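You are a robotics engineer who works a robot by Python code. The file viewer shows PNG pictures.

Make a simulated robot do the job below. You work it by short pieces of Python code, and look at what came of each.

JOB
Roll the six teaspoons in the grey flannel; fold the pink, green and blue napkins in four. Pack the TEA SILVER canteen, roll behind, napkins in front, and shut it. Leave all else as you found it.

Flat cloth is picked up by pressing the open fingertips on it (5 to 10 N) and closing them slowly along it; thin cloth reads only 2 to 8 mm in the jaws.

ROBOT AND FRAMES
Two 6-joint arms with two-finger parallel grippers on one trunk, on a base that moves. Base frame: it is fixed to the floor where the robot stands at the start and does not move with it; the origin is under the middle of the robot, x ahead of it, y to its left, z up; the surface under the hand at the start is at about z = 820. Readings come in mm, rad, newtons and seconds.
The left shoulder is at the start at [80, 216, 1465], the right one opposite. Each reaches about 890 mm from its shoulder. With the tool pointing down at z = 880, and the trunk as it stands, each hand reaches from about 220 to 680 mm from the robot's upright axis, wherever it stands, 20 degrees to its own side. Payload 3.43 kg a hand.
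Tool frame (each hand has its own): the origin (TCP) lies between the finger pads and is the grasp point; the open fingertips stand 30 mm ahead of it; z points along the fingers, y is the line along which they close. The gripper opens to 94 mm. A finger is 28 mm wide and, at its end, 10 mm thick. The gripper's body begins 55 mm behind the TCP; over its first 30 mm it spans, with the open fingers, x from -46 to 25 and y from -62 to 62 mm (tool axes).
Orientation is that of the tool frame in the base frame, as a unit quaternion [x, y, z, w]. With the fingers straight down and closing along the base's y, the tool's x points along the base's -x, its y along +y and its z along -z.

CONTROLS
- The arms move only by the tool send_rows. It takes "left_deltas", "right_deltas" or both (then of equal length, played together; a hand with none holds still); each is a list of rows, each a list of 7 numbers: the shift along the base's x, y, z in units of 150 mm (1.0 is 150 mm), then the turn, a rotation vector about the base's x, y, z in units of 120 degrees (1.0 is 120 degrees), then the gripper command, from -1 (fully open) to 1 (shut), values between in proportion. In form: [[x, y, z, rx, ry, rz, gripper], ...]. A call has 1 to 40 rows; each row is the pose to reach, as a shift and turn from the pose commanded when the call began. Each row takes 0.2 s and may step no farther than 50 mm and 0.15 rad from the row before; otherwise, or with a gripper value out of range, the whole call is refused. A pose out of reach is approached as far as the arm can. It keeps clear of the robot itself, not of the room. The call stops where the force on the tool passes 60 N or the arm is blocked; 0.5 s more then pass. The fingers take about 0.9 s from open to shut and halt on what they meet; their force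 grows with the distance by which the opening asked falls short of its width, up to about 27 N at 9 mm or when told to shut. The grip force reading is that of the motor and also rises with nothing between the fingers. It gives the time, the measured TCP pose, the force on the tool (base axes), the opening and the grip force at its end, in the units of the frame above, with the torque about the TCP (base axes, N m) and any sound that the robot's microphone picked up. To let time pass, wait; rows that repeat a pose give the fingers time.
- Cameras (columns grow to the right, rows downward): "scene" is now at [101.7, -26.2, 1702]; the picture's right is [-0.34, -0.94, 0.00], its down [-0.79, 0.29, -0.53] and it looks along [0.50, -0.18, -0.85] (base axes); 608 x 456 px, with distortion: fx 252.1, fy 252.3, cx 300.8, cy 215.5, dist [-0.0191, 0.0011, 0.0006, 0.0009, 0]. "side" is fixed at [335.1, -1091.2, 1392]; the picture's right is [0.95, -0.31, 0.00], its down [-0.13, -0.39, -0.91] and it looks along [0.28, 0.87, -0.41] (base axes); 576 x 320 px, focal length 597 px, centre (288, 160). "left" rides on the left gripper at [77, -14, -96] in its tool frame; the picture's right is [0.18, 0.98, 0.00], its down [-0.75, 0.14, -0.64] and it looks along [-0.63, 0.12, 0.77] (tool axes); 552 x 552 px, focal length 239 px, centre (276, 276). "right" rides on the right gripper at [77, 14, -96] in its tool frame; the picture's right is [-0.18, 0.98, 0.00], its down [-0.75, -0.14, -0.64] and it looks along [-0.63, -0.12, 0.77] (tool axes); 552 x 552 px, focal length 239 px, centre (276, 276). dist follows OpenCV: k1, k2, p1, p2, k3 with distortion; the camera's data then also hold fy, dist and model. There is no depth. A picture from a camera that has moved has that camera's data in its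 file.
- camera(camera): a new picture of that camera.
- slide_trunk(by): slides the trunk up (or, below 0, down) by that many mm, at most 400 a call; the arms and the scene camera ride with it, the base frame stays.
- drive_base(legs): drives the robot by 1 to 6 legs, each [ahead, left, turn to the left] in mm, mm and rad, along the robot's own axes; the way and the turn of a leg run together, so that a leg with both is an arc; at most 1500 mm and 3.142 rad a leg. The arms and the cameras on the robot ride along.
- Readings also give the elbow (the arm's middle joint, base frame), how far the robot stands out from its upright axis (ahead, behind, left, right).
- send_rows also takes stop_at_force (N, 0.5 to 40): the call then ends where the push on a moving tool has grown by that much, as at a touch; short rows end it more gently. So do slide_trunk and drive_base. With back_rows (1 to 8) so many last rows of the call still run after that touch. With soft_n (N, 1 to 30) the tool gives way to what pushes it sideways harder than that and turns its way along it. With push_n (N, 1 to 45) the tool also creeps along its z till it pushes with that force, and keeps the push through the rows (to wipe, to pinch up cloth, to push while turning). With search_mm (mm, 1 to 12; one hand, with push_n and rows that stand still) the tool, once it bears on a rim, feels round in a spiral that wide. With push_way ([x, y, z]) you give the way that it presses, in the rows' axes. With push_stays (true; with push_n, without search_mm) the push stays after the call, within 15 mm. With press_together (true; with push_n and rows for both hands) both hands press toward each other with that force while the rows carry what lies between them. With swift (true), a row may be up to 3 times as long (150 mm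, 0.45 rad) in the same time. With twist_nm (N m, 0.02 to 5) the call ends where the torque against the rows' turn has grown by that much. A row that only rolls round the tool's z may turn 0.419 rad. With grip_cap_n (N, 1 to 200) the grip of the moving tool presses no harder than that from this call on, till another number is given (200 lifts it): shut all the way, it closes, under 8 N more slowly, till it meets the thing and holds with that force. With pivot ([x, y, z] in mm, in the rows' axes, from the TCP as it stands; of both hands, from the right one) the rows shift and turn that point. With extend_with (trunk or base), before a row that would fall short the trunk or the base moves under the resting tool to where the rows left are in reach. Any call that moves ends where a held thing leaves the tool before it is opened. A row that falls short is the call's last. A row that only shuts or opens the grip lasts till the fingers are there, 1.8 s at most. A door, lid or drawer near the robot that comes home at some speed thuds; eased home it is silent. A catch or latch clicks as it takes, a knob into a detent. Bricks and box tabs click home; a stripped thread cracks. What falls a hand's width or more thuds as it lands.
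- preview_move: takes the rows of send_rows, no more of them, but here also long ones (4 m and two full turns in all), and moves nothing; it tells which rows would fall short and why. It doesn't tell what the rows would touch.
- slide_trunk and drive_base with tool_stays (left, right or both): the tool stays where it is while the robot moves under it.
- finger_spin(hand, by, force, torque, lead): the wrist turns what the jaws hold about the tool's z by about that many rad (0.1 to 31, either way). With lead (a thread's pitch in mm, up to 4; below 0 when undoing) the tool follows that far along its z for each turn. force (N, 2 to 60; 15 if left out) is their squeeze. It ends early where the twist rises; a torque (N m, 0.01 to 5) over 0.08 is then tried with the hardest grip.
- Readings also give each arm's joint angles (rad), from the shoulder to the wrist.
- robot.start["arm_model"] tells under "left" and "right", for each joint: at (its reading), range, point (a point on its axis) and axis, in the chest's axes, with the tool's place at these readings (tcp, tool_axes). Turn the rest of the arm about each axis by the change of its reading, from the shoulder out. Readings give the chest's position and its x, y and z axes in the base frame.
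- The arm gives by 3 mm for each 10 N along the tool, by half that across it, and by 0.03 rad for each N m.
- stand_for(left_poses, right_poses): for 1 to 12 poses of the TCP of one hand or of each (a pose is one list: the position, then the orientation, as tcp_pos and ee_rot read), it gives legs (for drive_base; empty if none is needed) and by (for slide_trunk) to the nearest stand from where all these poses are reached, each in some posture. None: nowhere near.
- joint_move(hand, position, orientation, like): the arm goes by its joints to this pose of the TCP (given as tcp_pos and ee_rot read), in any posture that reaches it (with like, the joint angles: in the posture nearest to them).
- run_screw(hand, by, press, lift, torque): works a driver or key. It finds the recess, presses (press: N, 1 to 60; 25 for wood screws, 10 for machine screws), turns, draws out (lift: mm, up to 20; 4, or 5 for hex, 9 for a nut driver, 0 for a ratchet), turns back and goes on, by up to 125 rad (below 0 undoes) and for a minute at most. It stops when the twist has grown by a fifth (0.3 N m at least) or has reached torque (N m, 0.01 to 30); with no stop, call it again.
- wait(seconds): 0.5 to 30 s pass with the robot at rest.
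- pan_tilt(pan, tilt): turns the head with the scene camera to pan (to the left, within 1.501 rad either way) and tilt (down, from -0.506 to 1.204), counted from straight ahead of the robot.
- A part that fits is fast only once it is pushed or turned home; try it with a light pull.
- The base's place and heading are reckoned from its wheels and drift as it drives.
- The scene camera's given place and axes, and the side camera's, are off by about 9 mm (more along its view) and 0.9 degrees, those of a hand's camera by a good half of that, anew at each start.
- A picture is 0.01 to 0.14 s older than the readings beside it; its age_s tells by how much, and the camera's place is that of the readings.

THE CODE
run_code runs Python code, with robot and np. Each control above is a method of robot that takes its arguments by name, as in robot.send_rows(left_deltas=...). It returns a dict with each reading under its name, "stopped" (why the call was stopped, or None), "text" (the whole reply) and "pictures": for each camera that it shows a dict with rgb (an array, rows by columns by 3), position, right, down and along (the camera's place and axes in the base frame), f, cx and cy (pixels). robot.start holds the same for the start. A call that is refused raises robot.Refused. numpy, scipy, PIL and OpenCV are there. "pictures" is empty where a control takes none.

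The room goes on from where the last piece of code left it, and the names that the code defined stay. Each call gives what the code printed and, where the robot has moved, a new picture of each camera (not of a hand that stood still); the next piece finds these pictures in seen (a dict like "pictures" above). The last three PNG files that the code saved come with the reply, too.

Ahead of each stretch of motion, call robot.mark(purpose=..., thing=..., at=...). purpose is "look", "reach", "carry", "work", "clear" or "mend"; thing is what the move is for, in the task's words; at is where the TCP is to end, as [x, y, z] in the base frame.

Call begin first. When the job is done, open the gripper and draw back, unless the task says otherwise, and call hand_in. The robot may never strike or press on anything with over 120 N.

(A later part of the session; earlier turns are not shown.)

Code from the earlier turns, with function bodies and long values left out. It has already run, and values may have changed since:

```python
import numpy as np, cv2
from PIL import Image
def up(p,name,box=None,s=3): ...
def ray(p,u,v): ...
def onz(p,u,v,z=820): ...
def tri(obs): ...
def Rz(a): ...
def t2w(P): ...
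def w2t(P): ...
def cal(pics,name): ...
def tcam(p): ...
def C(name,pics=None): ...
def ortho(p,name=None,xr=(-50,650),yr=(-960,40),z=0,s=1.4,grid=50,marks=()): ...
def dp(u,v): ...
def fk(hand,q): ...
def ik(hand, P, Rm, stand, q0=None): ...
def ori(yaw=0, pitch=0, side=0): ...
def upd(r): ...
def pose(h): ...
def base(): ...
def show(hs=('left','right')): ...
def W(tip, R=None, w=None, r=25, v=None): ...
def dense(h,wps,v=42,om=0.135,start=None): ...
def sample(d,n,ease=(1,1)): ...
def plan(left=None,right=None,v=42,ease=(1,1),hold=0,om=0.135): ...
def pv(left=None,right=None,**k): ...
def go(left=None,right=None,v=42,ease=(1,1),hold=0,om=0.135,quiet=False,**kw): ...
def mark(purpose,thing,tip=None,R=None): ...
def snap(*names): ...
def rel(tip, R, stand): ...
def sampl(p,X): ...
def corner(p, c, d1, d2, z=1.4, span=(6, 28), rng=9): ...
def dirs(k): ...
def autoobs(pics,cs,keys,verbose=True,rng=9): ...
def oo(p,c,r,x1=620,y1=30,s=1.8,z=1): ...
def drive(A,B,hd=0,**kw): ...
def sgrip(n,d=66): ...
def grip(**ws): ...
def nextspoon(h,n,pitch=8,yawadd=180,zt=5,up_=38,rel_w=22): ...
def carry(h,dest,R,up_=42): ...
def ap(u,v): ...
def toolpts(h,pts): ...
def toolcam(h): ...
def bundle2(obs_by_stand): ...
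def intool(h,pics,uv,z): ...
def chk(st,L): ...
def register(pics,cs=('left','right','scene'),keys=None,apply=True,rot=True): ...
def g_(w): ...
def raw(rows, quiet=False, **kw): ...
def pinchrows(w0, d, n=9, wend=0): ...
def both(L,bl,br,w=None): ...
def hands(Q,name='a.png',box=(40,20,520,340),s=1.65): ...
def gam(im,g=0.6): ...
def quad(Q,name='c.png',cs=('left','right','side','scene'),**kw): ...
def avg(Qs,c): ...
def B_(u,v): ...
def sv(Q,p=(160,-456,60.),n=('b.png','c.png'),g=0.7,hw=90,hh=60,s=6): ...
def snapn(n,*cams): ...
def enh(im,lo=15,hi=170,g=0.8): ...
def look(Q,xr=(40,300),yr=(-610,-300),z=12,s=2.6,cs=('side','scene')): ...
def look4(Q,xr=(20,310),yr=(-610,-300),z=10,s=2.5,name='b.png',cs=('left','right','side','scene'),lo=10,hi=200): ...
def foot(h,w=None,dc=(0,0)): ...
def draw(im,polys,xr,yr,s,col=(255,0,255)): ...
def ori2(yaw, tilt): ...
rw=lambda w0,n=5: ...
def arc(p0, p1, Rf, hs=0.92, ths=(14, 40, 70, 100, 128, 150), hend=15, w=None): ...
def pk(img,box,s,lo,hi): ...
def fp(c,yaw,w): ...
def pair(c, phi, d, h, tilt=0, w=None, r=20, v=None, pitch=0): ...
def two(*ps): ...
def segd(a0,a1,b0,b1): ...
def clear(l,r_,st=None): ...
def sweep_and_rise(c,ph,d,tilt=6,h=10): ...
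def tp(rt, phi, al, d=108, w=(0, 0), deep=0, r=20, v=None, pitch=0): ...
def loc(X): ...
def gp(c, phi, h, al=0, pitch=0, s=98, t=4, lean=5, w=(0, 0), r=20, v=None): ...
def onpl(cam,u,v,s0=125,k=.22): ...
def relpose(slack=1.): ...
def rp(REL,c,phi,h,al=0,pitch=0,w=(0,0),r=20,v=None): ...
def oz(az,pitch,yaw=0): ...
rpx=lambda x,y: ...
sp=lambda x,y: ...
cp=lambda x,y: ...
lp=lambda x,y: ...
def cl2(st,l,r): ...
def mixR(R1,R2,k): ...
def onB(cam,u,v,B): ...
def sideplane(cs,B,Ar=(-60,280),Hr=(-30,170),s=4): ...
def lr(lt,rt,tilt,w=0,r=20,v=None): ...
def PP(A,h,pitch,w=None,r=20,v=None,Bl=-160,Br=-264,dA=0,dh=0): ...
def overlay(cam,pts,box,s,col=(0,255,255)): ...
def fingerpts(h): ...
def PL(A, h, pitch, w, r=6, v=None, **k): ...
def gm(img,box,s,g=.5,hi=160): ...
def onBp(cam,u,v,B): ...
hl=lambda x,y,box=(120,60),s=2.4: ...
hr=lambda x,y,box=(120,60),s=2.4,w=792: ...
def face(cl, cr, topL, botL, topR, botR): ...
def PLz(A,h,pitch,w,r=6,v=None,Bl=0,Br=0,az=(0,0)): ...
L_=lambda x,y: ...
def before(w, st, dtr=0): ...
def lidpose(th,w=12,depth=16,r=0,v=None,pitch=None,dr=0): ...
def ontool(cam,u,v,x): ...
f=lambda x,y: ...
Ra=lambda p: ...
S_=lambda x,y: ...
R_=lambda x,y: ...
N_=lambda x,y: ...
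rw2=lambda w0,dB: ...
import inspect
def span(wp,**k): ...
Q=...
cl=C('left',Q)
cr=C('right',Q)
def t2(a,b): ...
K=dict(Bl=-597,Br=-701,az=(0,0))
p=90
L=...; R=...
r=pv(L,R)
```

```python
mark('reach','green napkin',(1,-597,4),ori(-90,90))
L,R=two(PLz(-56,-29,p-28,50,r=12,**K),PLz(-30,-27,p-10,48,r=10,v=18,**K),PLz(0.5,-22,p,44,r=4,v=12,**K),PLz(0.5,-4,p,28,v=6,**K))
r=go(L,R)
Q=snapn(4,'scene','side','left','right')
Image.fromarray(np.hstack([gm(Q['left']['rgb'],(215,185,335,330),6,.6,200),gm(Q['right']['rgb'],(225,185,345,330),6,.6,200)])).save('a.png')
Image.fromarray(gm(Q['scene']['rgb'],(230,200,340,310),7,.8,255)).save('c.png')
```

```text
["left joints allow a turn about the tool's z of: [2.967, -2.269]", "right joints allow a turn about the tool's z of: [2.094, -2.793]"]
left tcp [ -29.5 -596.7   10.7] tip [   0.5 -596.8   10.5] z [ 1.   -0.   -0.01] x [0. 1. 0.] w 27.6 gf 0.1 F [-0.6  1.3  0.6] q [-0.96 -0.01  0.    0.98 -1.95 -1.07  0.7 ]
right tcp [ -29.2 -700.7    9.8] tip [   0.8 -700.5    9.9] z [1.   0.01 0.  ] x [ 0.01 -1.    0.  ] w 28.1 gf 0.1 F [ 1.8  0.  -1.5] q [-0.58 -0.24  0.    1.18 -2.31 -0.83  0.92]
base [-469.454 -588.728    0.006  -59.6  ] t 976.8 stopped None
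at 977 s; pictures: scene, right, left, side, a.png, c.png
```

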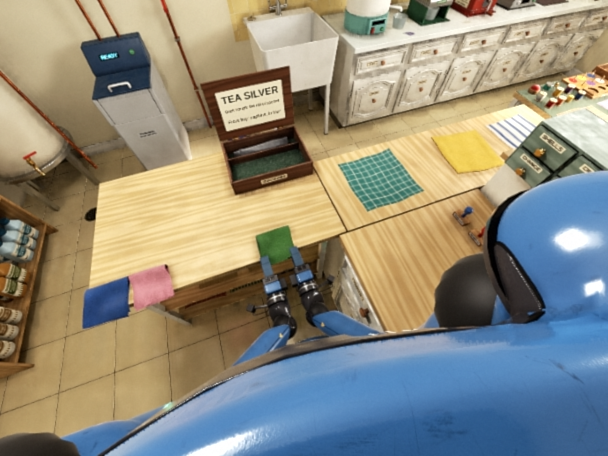

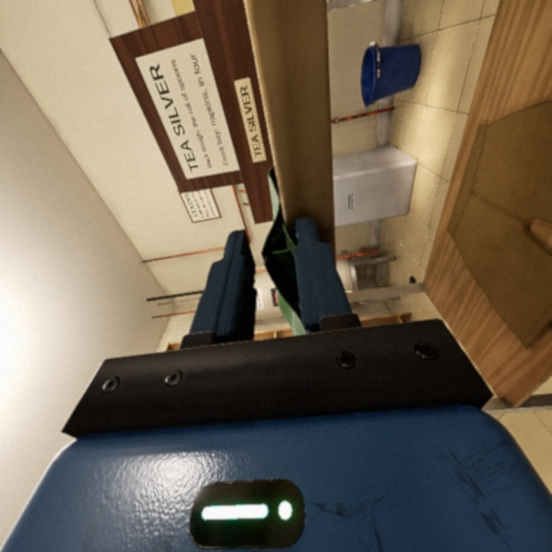

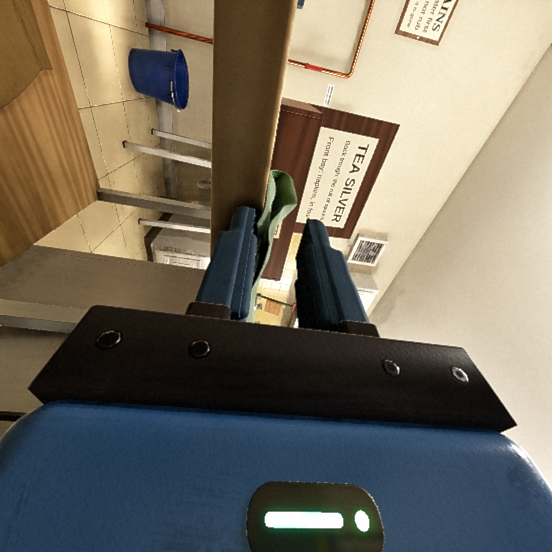

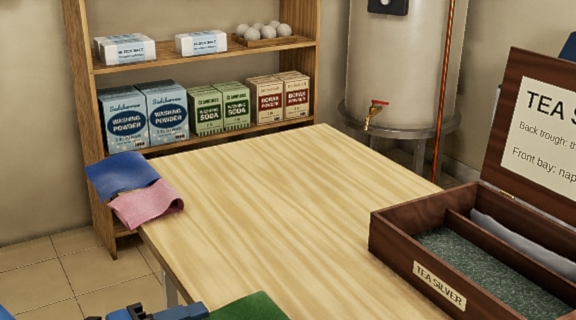

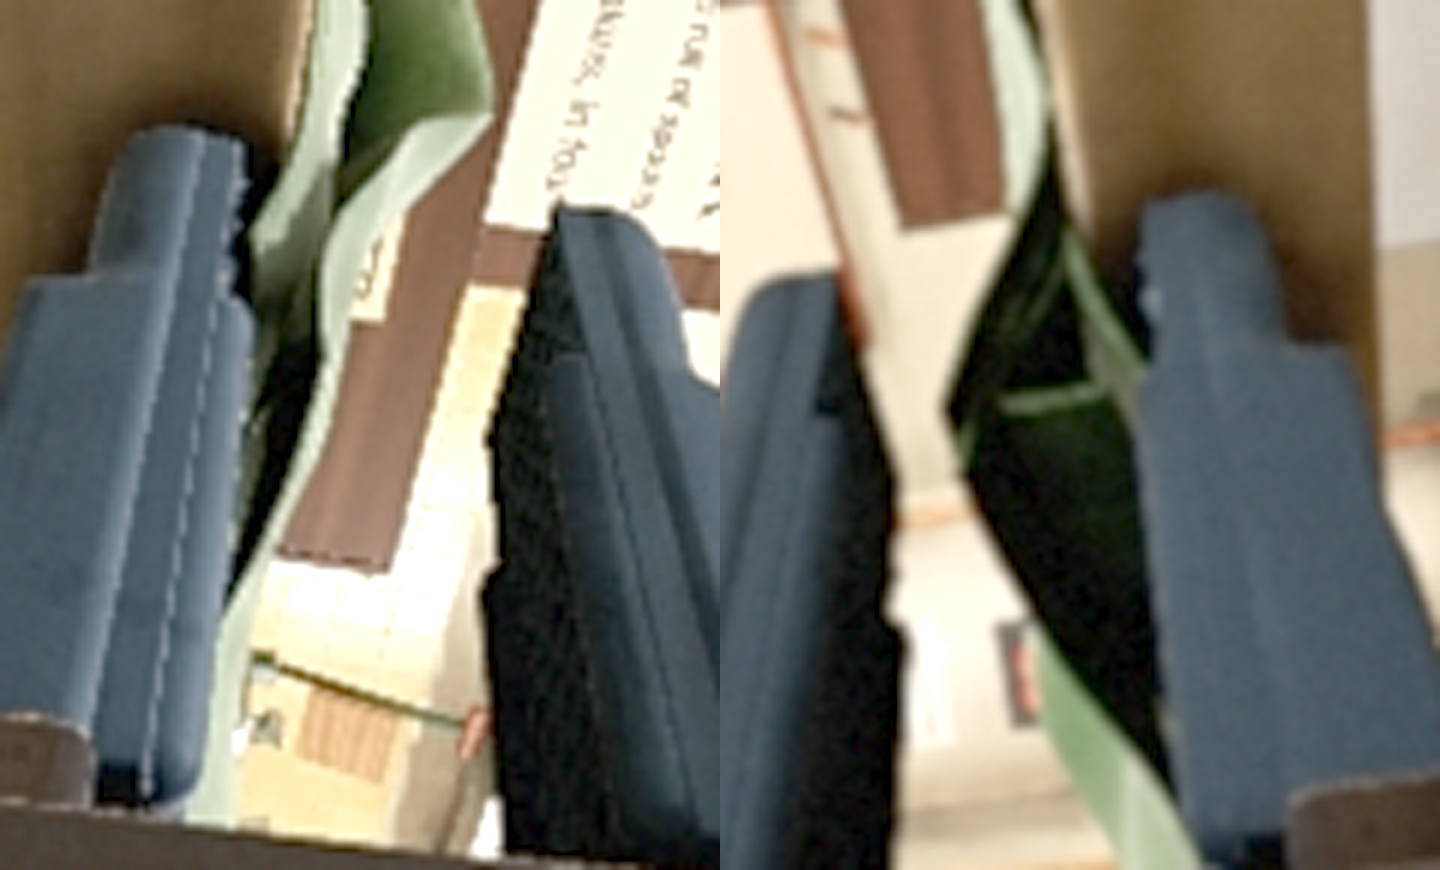

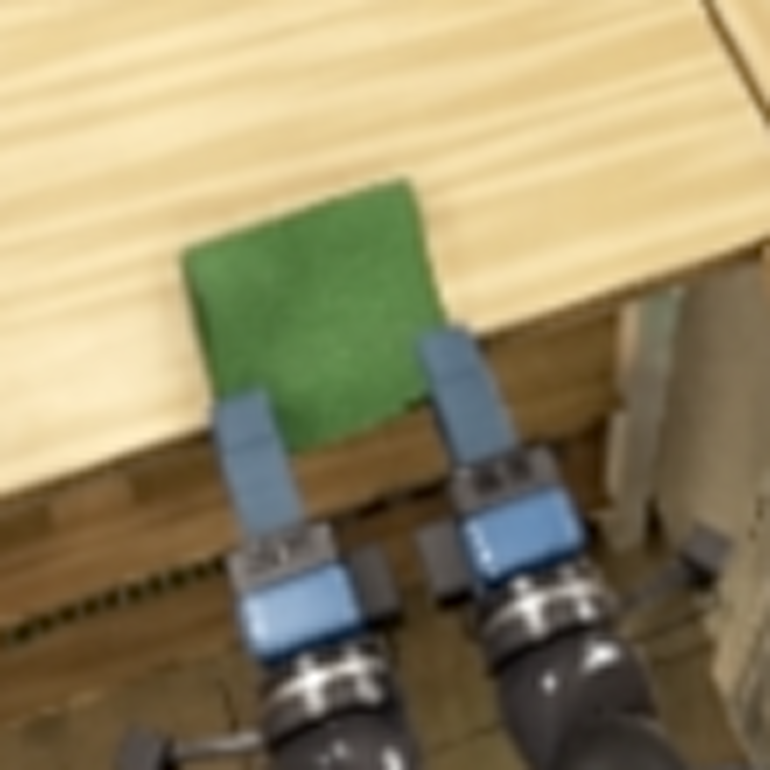

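```python
raw({'left':[(0,0,-4.5,0)]*2,'right':[(0,0,-4,0)]*2})
REL=relpose(0.5);print(REL[0].round(1))
Q=snapn(3,'left','right')
Image.fromarray(np.hstack([gm(Q['left']['rgb'],(215,165,335,330),5,.6,200),gm(Q['right']['rgb'],(225,165,345,330),5,.6,200)])).save('a.png')
```

```text
left tcp [ -29.1 -596.8    6.4] tip [   0.9 -597.     6.2] z [ 1.   -0.   -0.01] x [0. 1. 0.] w 6.0 gf 27.3 F [-0.2  0.5  2.8] q [-0.96 -0.    0.    0.95 -1.96 -1.08  0.72]
right tcp [ -28.9 -700.6    6.4] tip [   1.1 -700.4    6.5] z [1.   0.01 0.  ] x [ 0.01 -1.    0.  ] w 3.4 gf 26.6 F [ 2.3 -1.6 -1.7] q [-0.58 -0.23  0.    1.17 -2.31 -0.83  0.93]
base [-469.454 -588.728    0.006  -59.6  ] t 977.6 stopped None
[-103.     0.5    0.6]
at 980 s; pictures: scene, right, left, side, a.png
```

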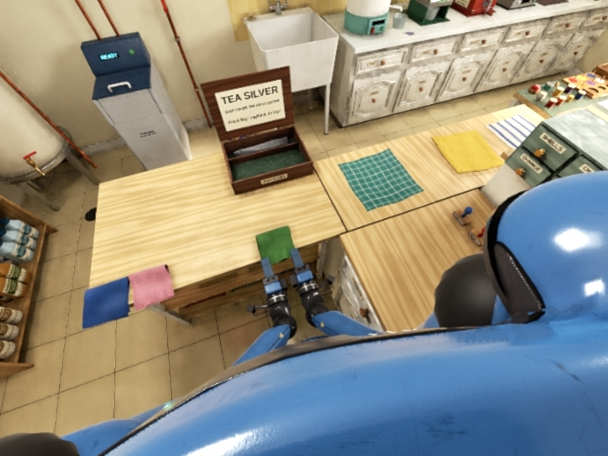

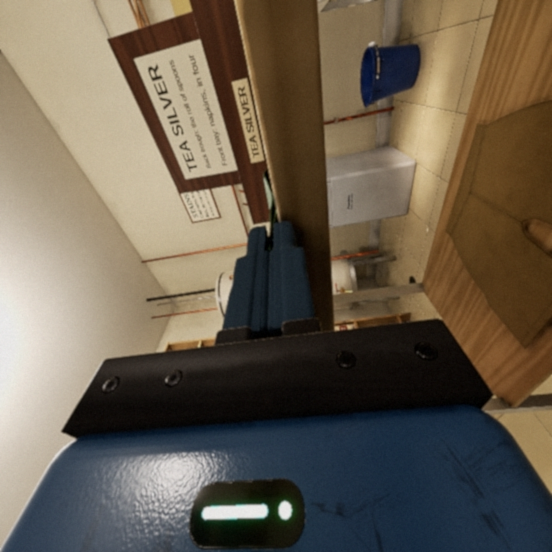

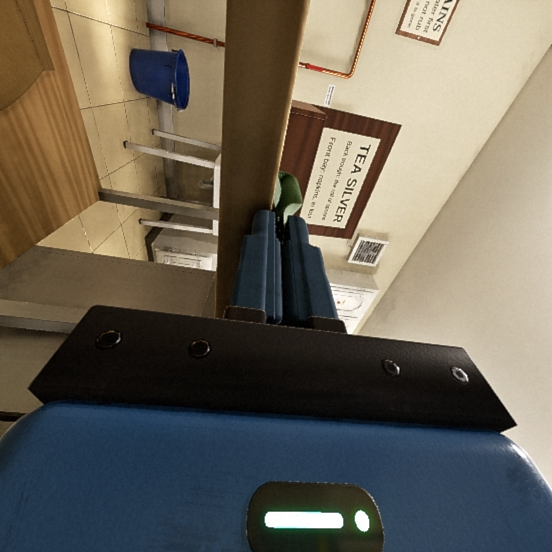

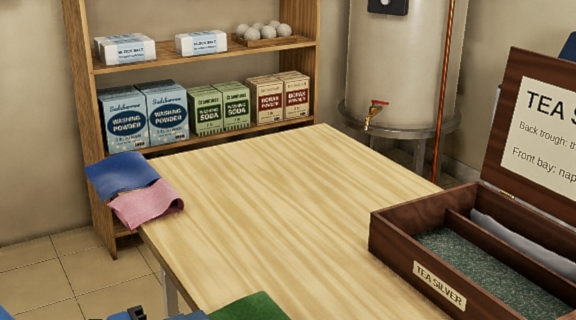

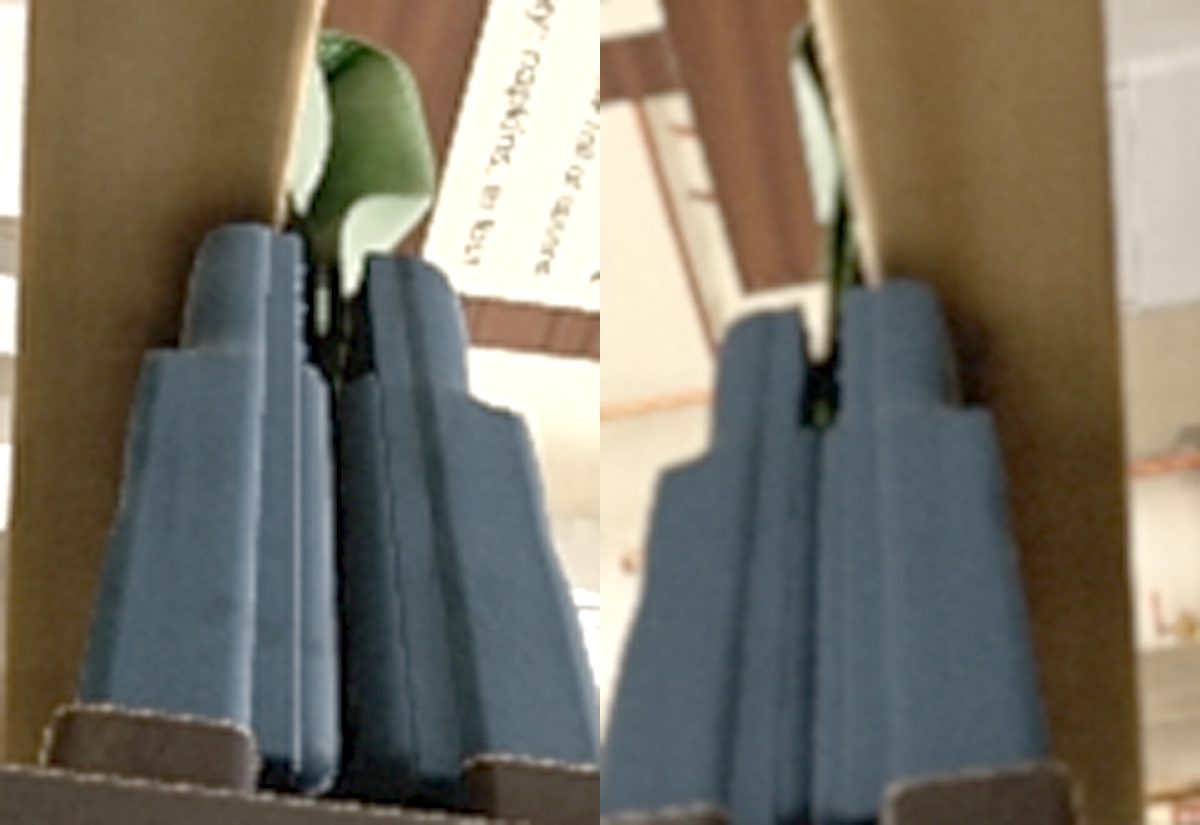

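```python
for st in[(-185,-587,-0.09,-60),(-182,-587,-0.05,-60),(-180,-587,0,-60)]:
    print(st)
    for A,h,p in[(445,205,24),(445,115,24),(415,70,24),(385,27,24),(350,105,24)]:
        print('  ',A,h,cl2(st,*rp(REL,(A,-814),0.6,h,0,p)))
st=(-185,-587,-0.09)
tl,tr=[before(w,st) for w in rp(REL,(440,-814),0.6,205,0,26)]
print(tl['tip'].round(),tr['tip'].round(),cl2(base(),tl,tr))
Bc=-648.7
a=two(rp(REL,(0,Bc),0,16,0,88,r=4,v=6),rp(REL,(18,Bc-2),0,70,0,70,r=25,v=22),rp(REL,(65,Bc-20),0,140,0,48,r=40,v=26))
L,R=a[0]+[tl],a[1]+[tr]
r=pv(L,R,v=30);inf=span((L,R),v=30)
```

```text
(-185, -587, -0.09, -60)
   445 205 104 L0[ 1.21 -1.61 -0.92] R0[ 1.71 -1.73 -1.67]
   445 115 104 L0[ 1.   -1.37 -0.85] R0[ 1.54 -1.48 -1.68]
   415 70 104 L0[ 1.   -1.31 -0.79] R0[ 1.55 -1.39 -1.7 ]
   385 27 104 L0[ 0.98 -1.23 -0.73] R0[ 1.55 -1.29 -1.71]
   350 105 104 L0[ 1.36 -1.53 -0.77] R0[ 1.87 -1.55 -1.71]
(-182, -587, -0.05, -60)
   445 205 104 L0[ 1.17 -1.6  -0.91] R0[ 1.75 -1.75 -1.68]
   445 115 104 L0[ 0.95 -1.35 -0.85] R0[ 1.59 -1.5  -1.69]
   415 70 104 L0[ 0.96 -1.29 -0.79] R0[ 1.6  -1.4  -1.71]
   385 27 104 L0[ 0.93 -1.22 -0.72] R0[ 1.59 -1.3  -1.72]
   350 105 104 L0[ 1.33 -1.52 -0.77] R0[ 1.91 -1.56 -1.72]
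(-180, -587, 0, -60)
   445 205 104 L0[ 1.11 -1.57 -0.91] R0[ 1.8  -1.77 -1.68]
   445 115 104 L0[ 0.88 -1.32 -0.84] R0[ 1.64 -1.52 -1.7 ]
   415 70 104 L0[ 0.89 -1.26 -0.79] R0[ 1.64 -1.41 -1.72]
   385 27 104 L0[ 0.86 -1.19 -0.72] R0[ 1.63 -1.31 -1.74]
   350 105 104 L0[ 1.28 -1.5  -0.77] R0[ 1.94 -1.57 -1.73]
[ 170. -704.  205.] [ 179. -806.  205.] 104 L0[ 1.26 -1.6  -0.91] R0[ 1.75 -1.71 -1.67]
16 rows: every row is in reach
[103.7 103.4 103.3 103.3 103.4 103.6 103.7 103.9 104.1 104.6 104.7 104.3 104.  103.6 103.4 103.3]
at 981 s; pictures: scene, side
```

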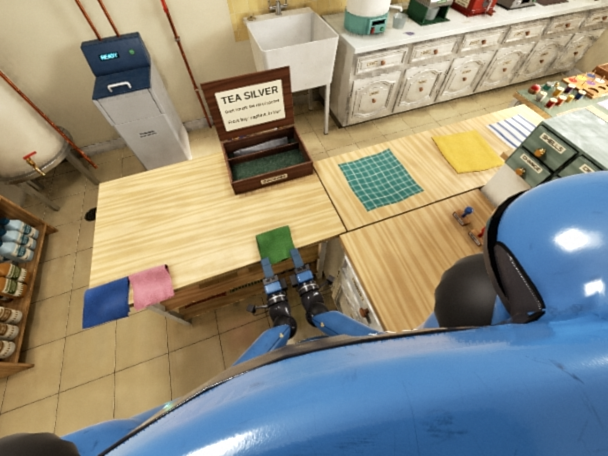

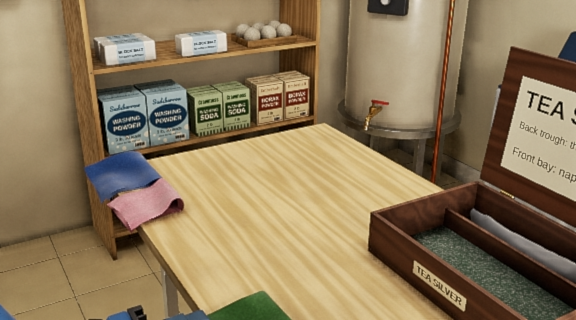

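```python
st=(-184,-587,-0.05)
tl,tr=[before(w,st) for w in rp(REL,(440,-814),0.6,205,0,26)]
L,R=a[0]+[tl],a[1]+[tr]
mark('carry','green napkin',(385,-814,27))
r=go(L,R,v=30)
Q=snapn(3,'scene','side','left','right')
Image.fromarray(np.hstack([gm(Q['left']['rgb'],(170,110,390,340),3.3,.6,200),gm(Q['right']['rgb'],(170,110,390,340),3.3,.6,200)])).save('a.png')
up(Q['side']['rgb'],'b.png',(250,60,576,320),3)
```

```text
["left joints allow a turn about the tool's z of: [2.094, -2.443]", "right joints allow a turn about the tool's z of: [2.618, -1.222]"]
left tcp [ 150.  -729.6  232.1] tip [ 163.3 -728.9  205.2] z [ 0.45  0.02 -0.9 ] x [-0.05  1.    0.  ] w 5.2 gf 27.1 F [ 0.9 -0.8  0. ] q [-0.68  0.72  0.    1.22 -0.3  -1.58 -0.9 ]
right tcp [ 155.2 -832.9  231.6] tip [ 168.6 -832.1  204.8] z [ 0.45  0.03 -0.89] x [ 0.05 -1.   -0.  ] w 3.4 gf 27.0 F [ 1.   0.2 -0.9] q [ 0.08  0.39  0.    1.79  0.06 -1.72 -1.68]
base [-469.454 -588.728    0.006  -59.7  ] t 984.4 stopped None
at 988 s; pictures: scene, right, left, side, a.png, b.png
```

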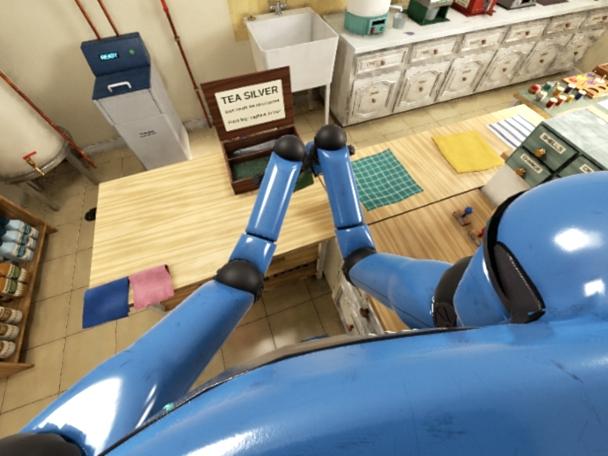

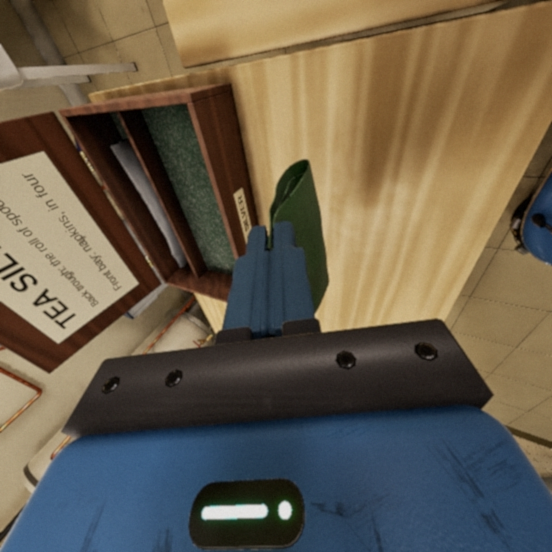

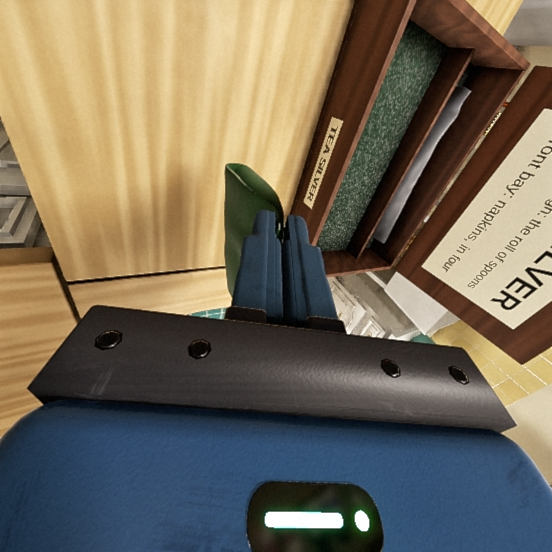

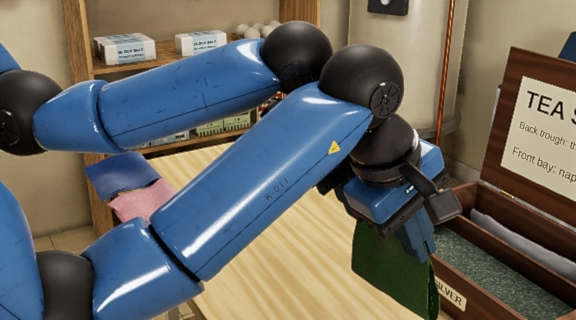

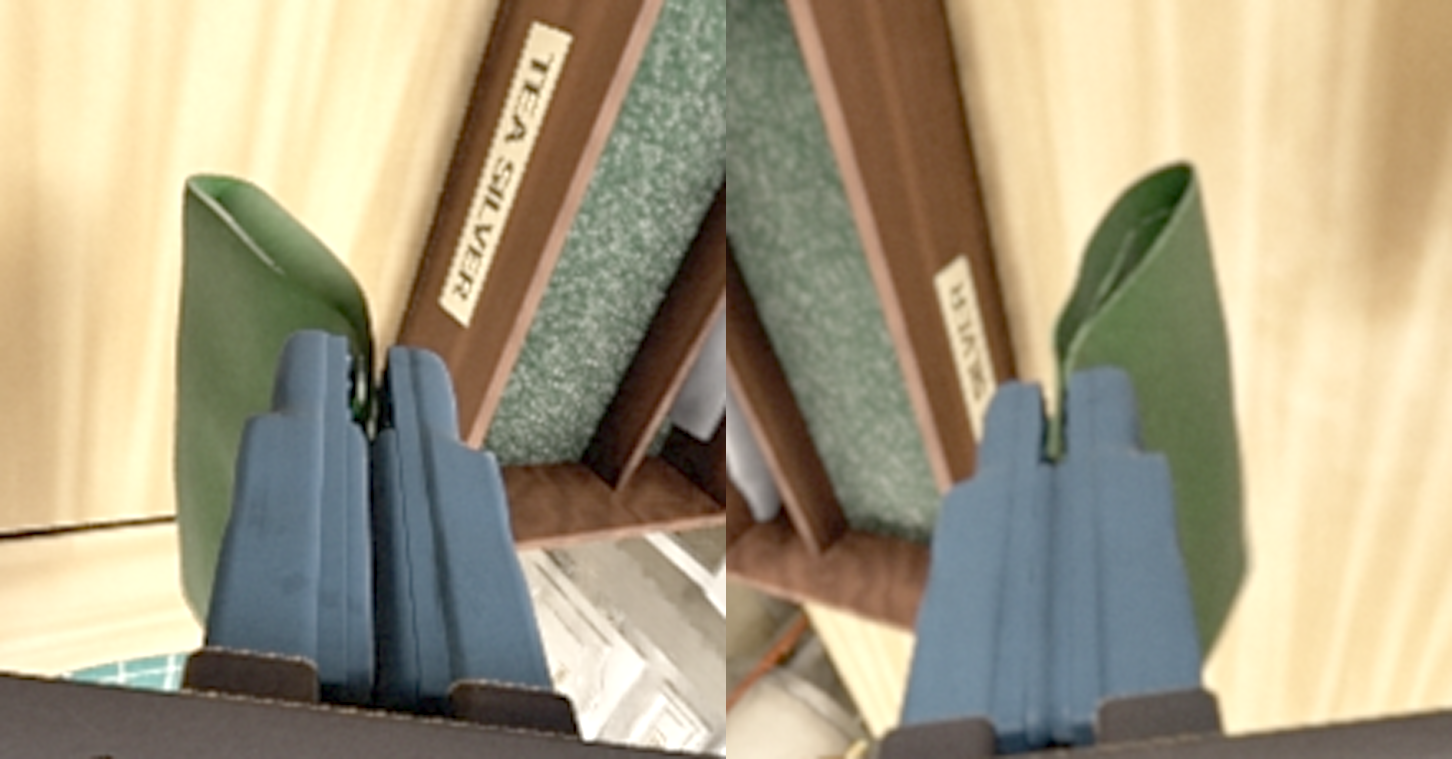

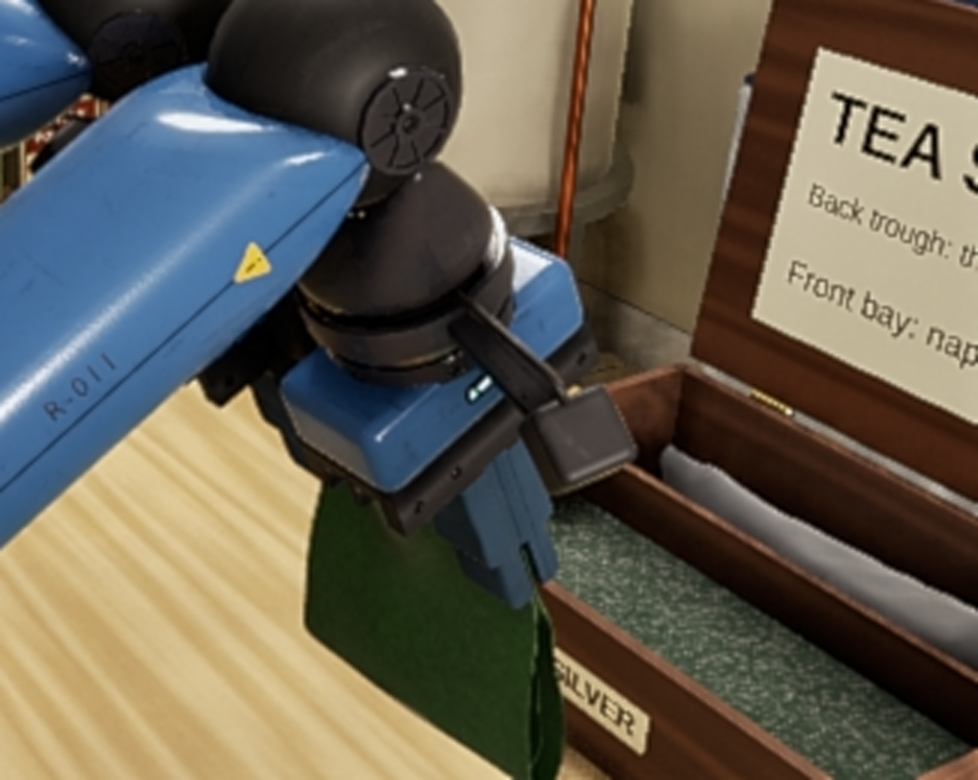

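```python
cl=C('left',Q);cr=C('right',Q);cs=C('side',Q)
X,e=tri([(cl,170+192/3.3,110+177/3.3),(cs,250+306/3,60+625/3)]);print('left bottom corner',X.round(1),e)
print(onBp(cr,170+(1187-726)/3.3,110+162/3.3,-844))
if X[2]>92:
    r=drive(*st)
    Q=snapn(3,'scene','side','left','right')
    hands(Q,'a.png',box=(60,40,500,360),s=1.7)
    up(Q['side']['rgb'],'b.png',(300,100,576,320),3)
```

```text
left bottom corner [ 161.9 -717.4  115.5] [array([-0.5, -0.3]), array([ 0.3, -0.1])]
[ 187.6 -844.    86.8]
[]
left tcp [ 424.6 -765.   230.9] tip [ 437.8 -765.   204. ] z [ 0.44 -0.   -0.9 ] x [0.01 1.   0.  ] w 5.7 gf 26.7 F [ 1.4 -1.  -0.1] q [-0.68  0.72  0.    1.21 -0.3  -1.58 -0.9 ]
right tcp [ 423.5 -868.2  231.1] tip [ 436.9 -868.1  204.3] z [ 0.45  0.   -0.89] x [-0. -1. -0.] w 3.4 gf 27.1 F [0.7 0.3 0.7] q [ 0.08  0.39  0.    1.79  0.06 -1.72 -1.67]
base [-188.886 -588.213   -0.055  -59.6  ] t 994.8 stopped None
at 999 s; pictures: scene, right, left, side, a.png, b.png
```

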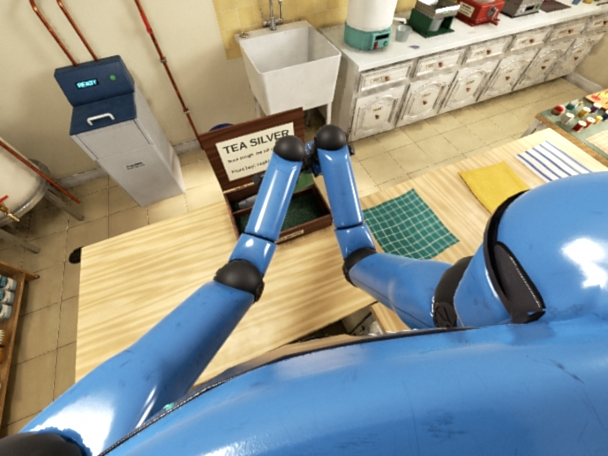

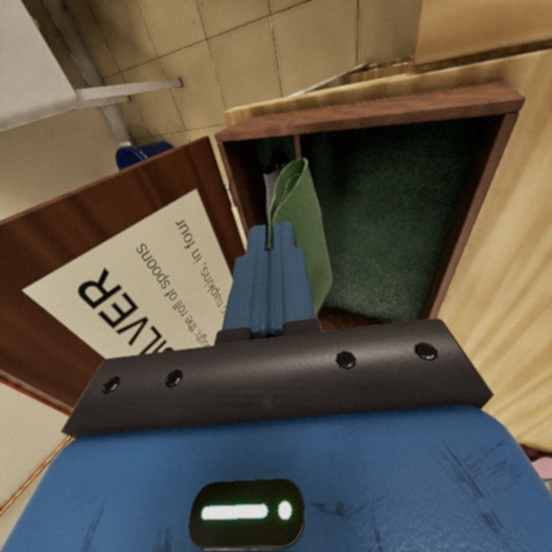

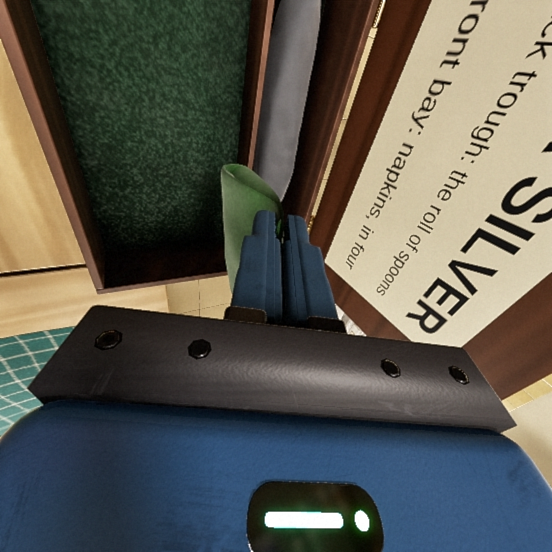

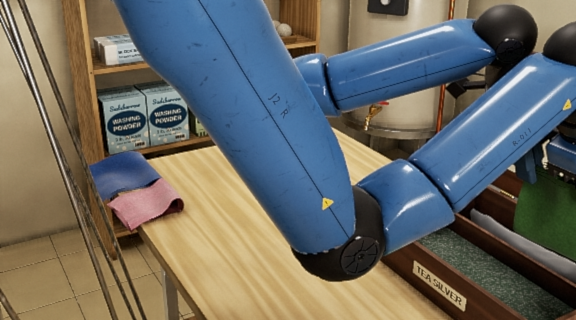

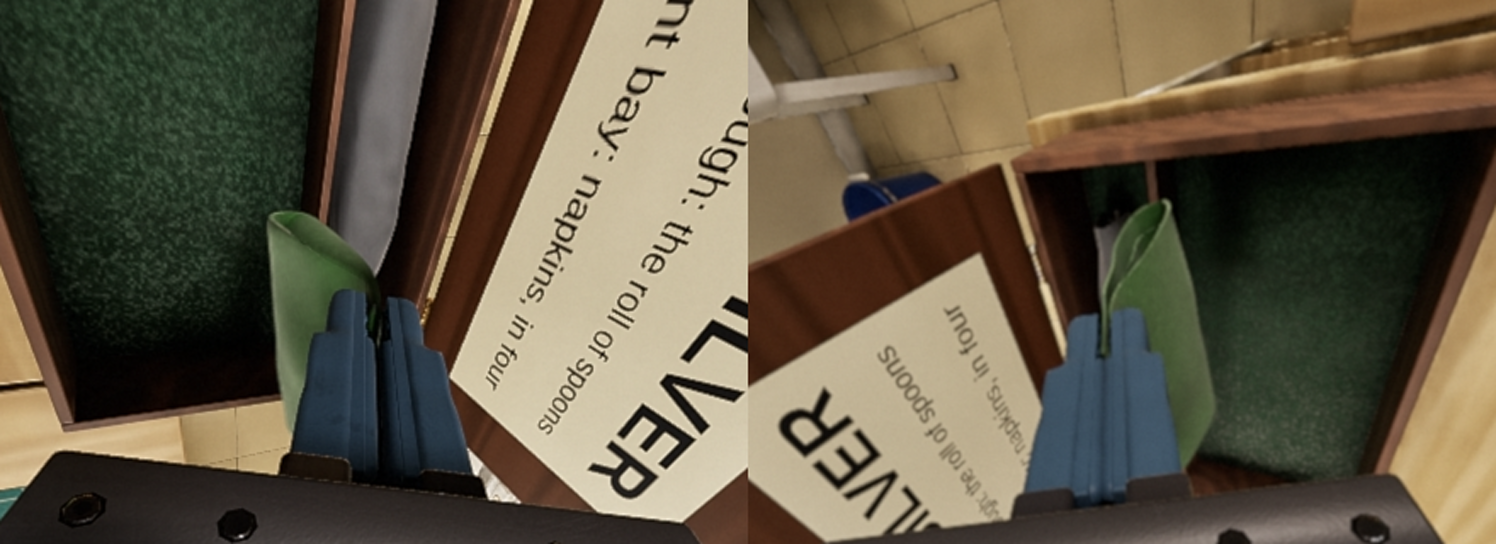

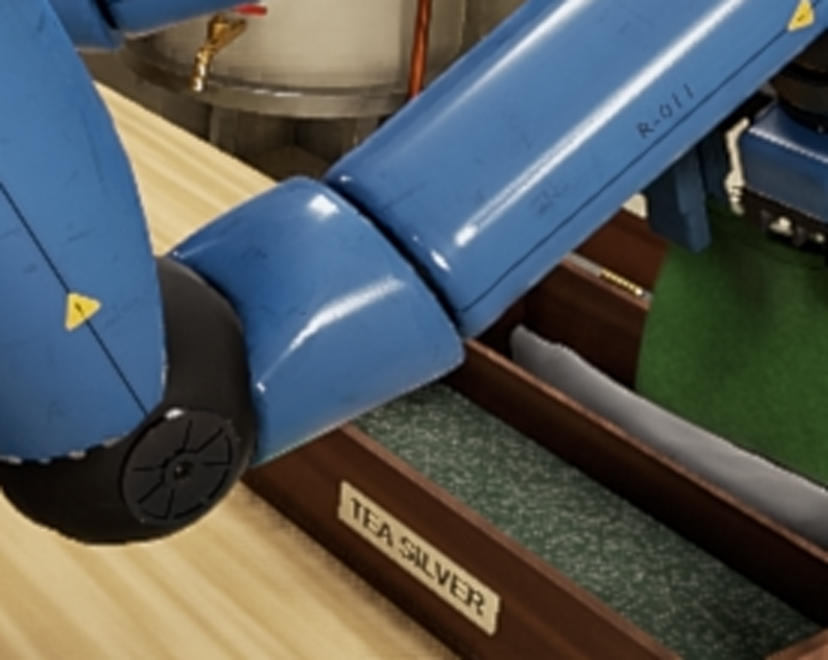

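```python
cl=C('left',Q);cr=C('right',Q);cs=C('side',Q)
print('outer FR top',tri([(cl,97.5,294),(cr,525,98)]))
print('inner FR top',tri([(cl,104,288),(cr,505,113)]))
print('L front inner top',[onz(cl,*u,78).round(1) for u in[(104,288),(50,122),(18,20)]])
print('R front inner top',[onz(cr,*u,78).round(1) for u in[(505,113),(462,227),(431,310)]])
print('L divider near top',[onz(cl,*u,45).round(1) for u in[(249,165),(268,10)]])
print('R divider near top',[onz(cr,*u,45).round(1) for u in[(300,136)]],'right wall inner top',[onz(cr,*u,78).round(1) for u in[(300,134),(400,124)]])
print('napkin bottom L',tri([(cl,226,166),(cs,513,229)]))
Image.fromarray(np.hstack([overlay(cl,[(a_,b_,78) for a_,b_ in[(326,-898),(327,-800),(328,-700),(400,-899),(558,-901)]]+[(483,b_,45) for b_ in(-700,-750,-800)],(0,0,400,340),2),overlay(cr,[(a_,b_,78) for a_,b_ in[(326,-898),(327,-800),(328,-700),(400,-899),(558,-901)]]+[(483,b_,45) for b_ in(-700,-850,-898)],(152,0,552,340),2)])).save('a.png')
```

```text
outer FR top (array([ 311.697, -905.503,   76.511]), [array([ 0.2, -0.1]), array([ 0.4, -0. ])])
inner FR top (array([ 319.081, -898.443,   76.472]), [array([ 0.1, -0. ]), array([ 0.2, -0. ])])
L front inner top [array([ 319.3, -897.1,   78. ]), array([ 324.1, -744.2,   78. ]), array([ 326.1, -696.1,   78. ])]
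R front inner top [array([ 319.5, -898.8,   78. ]), array([ 321.2, -813.3,   78. ]), array([ 323.1, -700.3,   78. ])]
L divider near top [array([ 483.2, -775.4,   45. ]), array([ 485.4, -654.3,   45. ])]
R divider near top [array([ 478.7, -892.1,   45. ])] right wall inner top [array([ 464.5, -900.6,   78. ]), array([ 381.5, -899.4,   78. ])]
napkin bottom L (array([ 433.255, -754.713,  115.1  ]), [array([-0.7, -0.8]), array([ 0.5, -0.1])])
at 999 s; pictures: a.png
```

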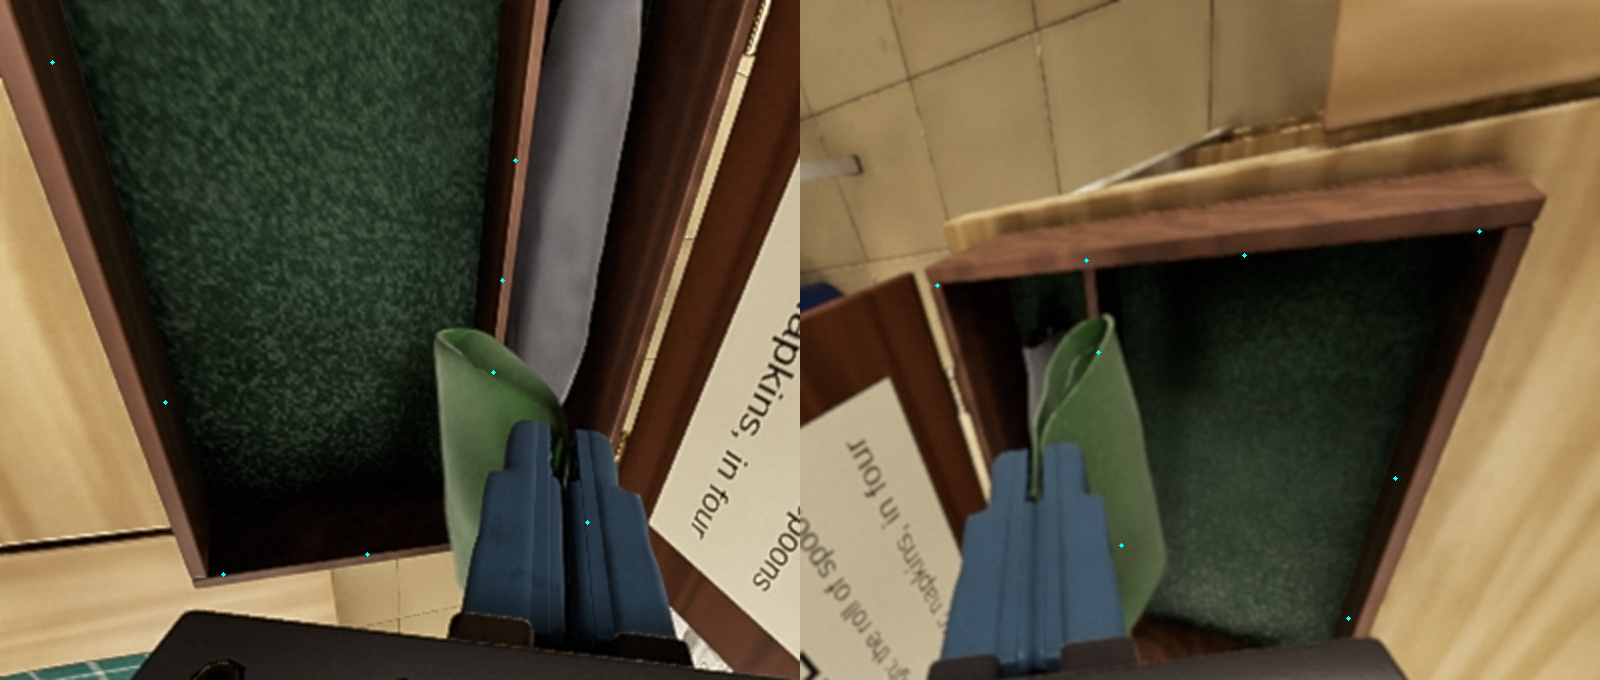

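```python
Bc=-818;ph=1.2
mark('carry','green napkin',(380,Bc,27),ori(-90,24))
wp=two(rp(REL,(447,Bc),ph,150,0,26,r=25,v=26),rp(REL,(450,Bc),ph,102,0,26,r=12,v=20),rp(REL,(435,Bc),ph,78,0,26,r=14,v=16),rp(REL,(407,Bc),ph,50,0,25,r=14,v=16),rp(REL,(381,Bc),ph,27,0,24,v=12))
r=pv(*wp)
if 'every row' in r['text']:
    r=go(*wp)
Q=snapn(4,'scene','side','left','right')
Image.fromarray(np.hstack([gm(Q['left']['rgb'],(130,90,450,340),2.4,.55,160),gm(Q['right']['rgb'],(110,90,430,340),2.4,.55,160)])).save('a.png')
Image.fromarray(gm(Q['scene']['rgb'],(220,150,360,260),7,.6,200)).save('b.png')
```

```text
13 rows: every row is in reach
["left joints allow a turn about the tool's z of: [2.269, -2.443]", "right joints allow a turn about the tool's z of: [2.618, -1.222]"]
left tcp [ 367.4 -766.2   55. ] tip [ 379.6 -766.5   27.6] z [ 0.41 -0.01 -0.91] x [ 0.02  1.   -0.  ] w 6.0 gf 26.8 F [0.7 0.5 0.4] q [-0.74  0.58  0.    0.92 -0.31 -1.21 -0.73]
right tcp [ 365.9 -869.5   56.1] tip [ 378.6 -869.5   28.9] z [ 0.42  0.   -0.91] x [-0.01 -1.   -0.01] w 3.4 gf 27.1 F [ 0.1 -1.   5.2] q [ 0.1   0.13  0.    1.59  0.07 -1.29 -1.72]
base [-189.298 -588.226   -0.055  -59.6  ] t 1002.6 stopped None
at 1008 s; pictures: scene, right, left, side, a.png, b.png
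```

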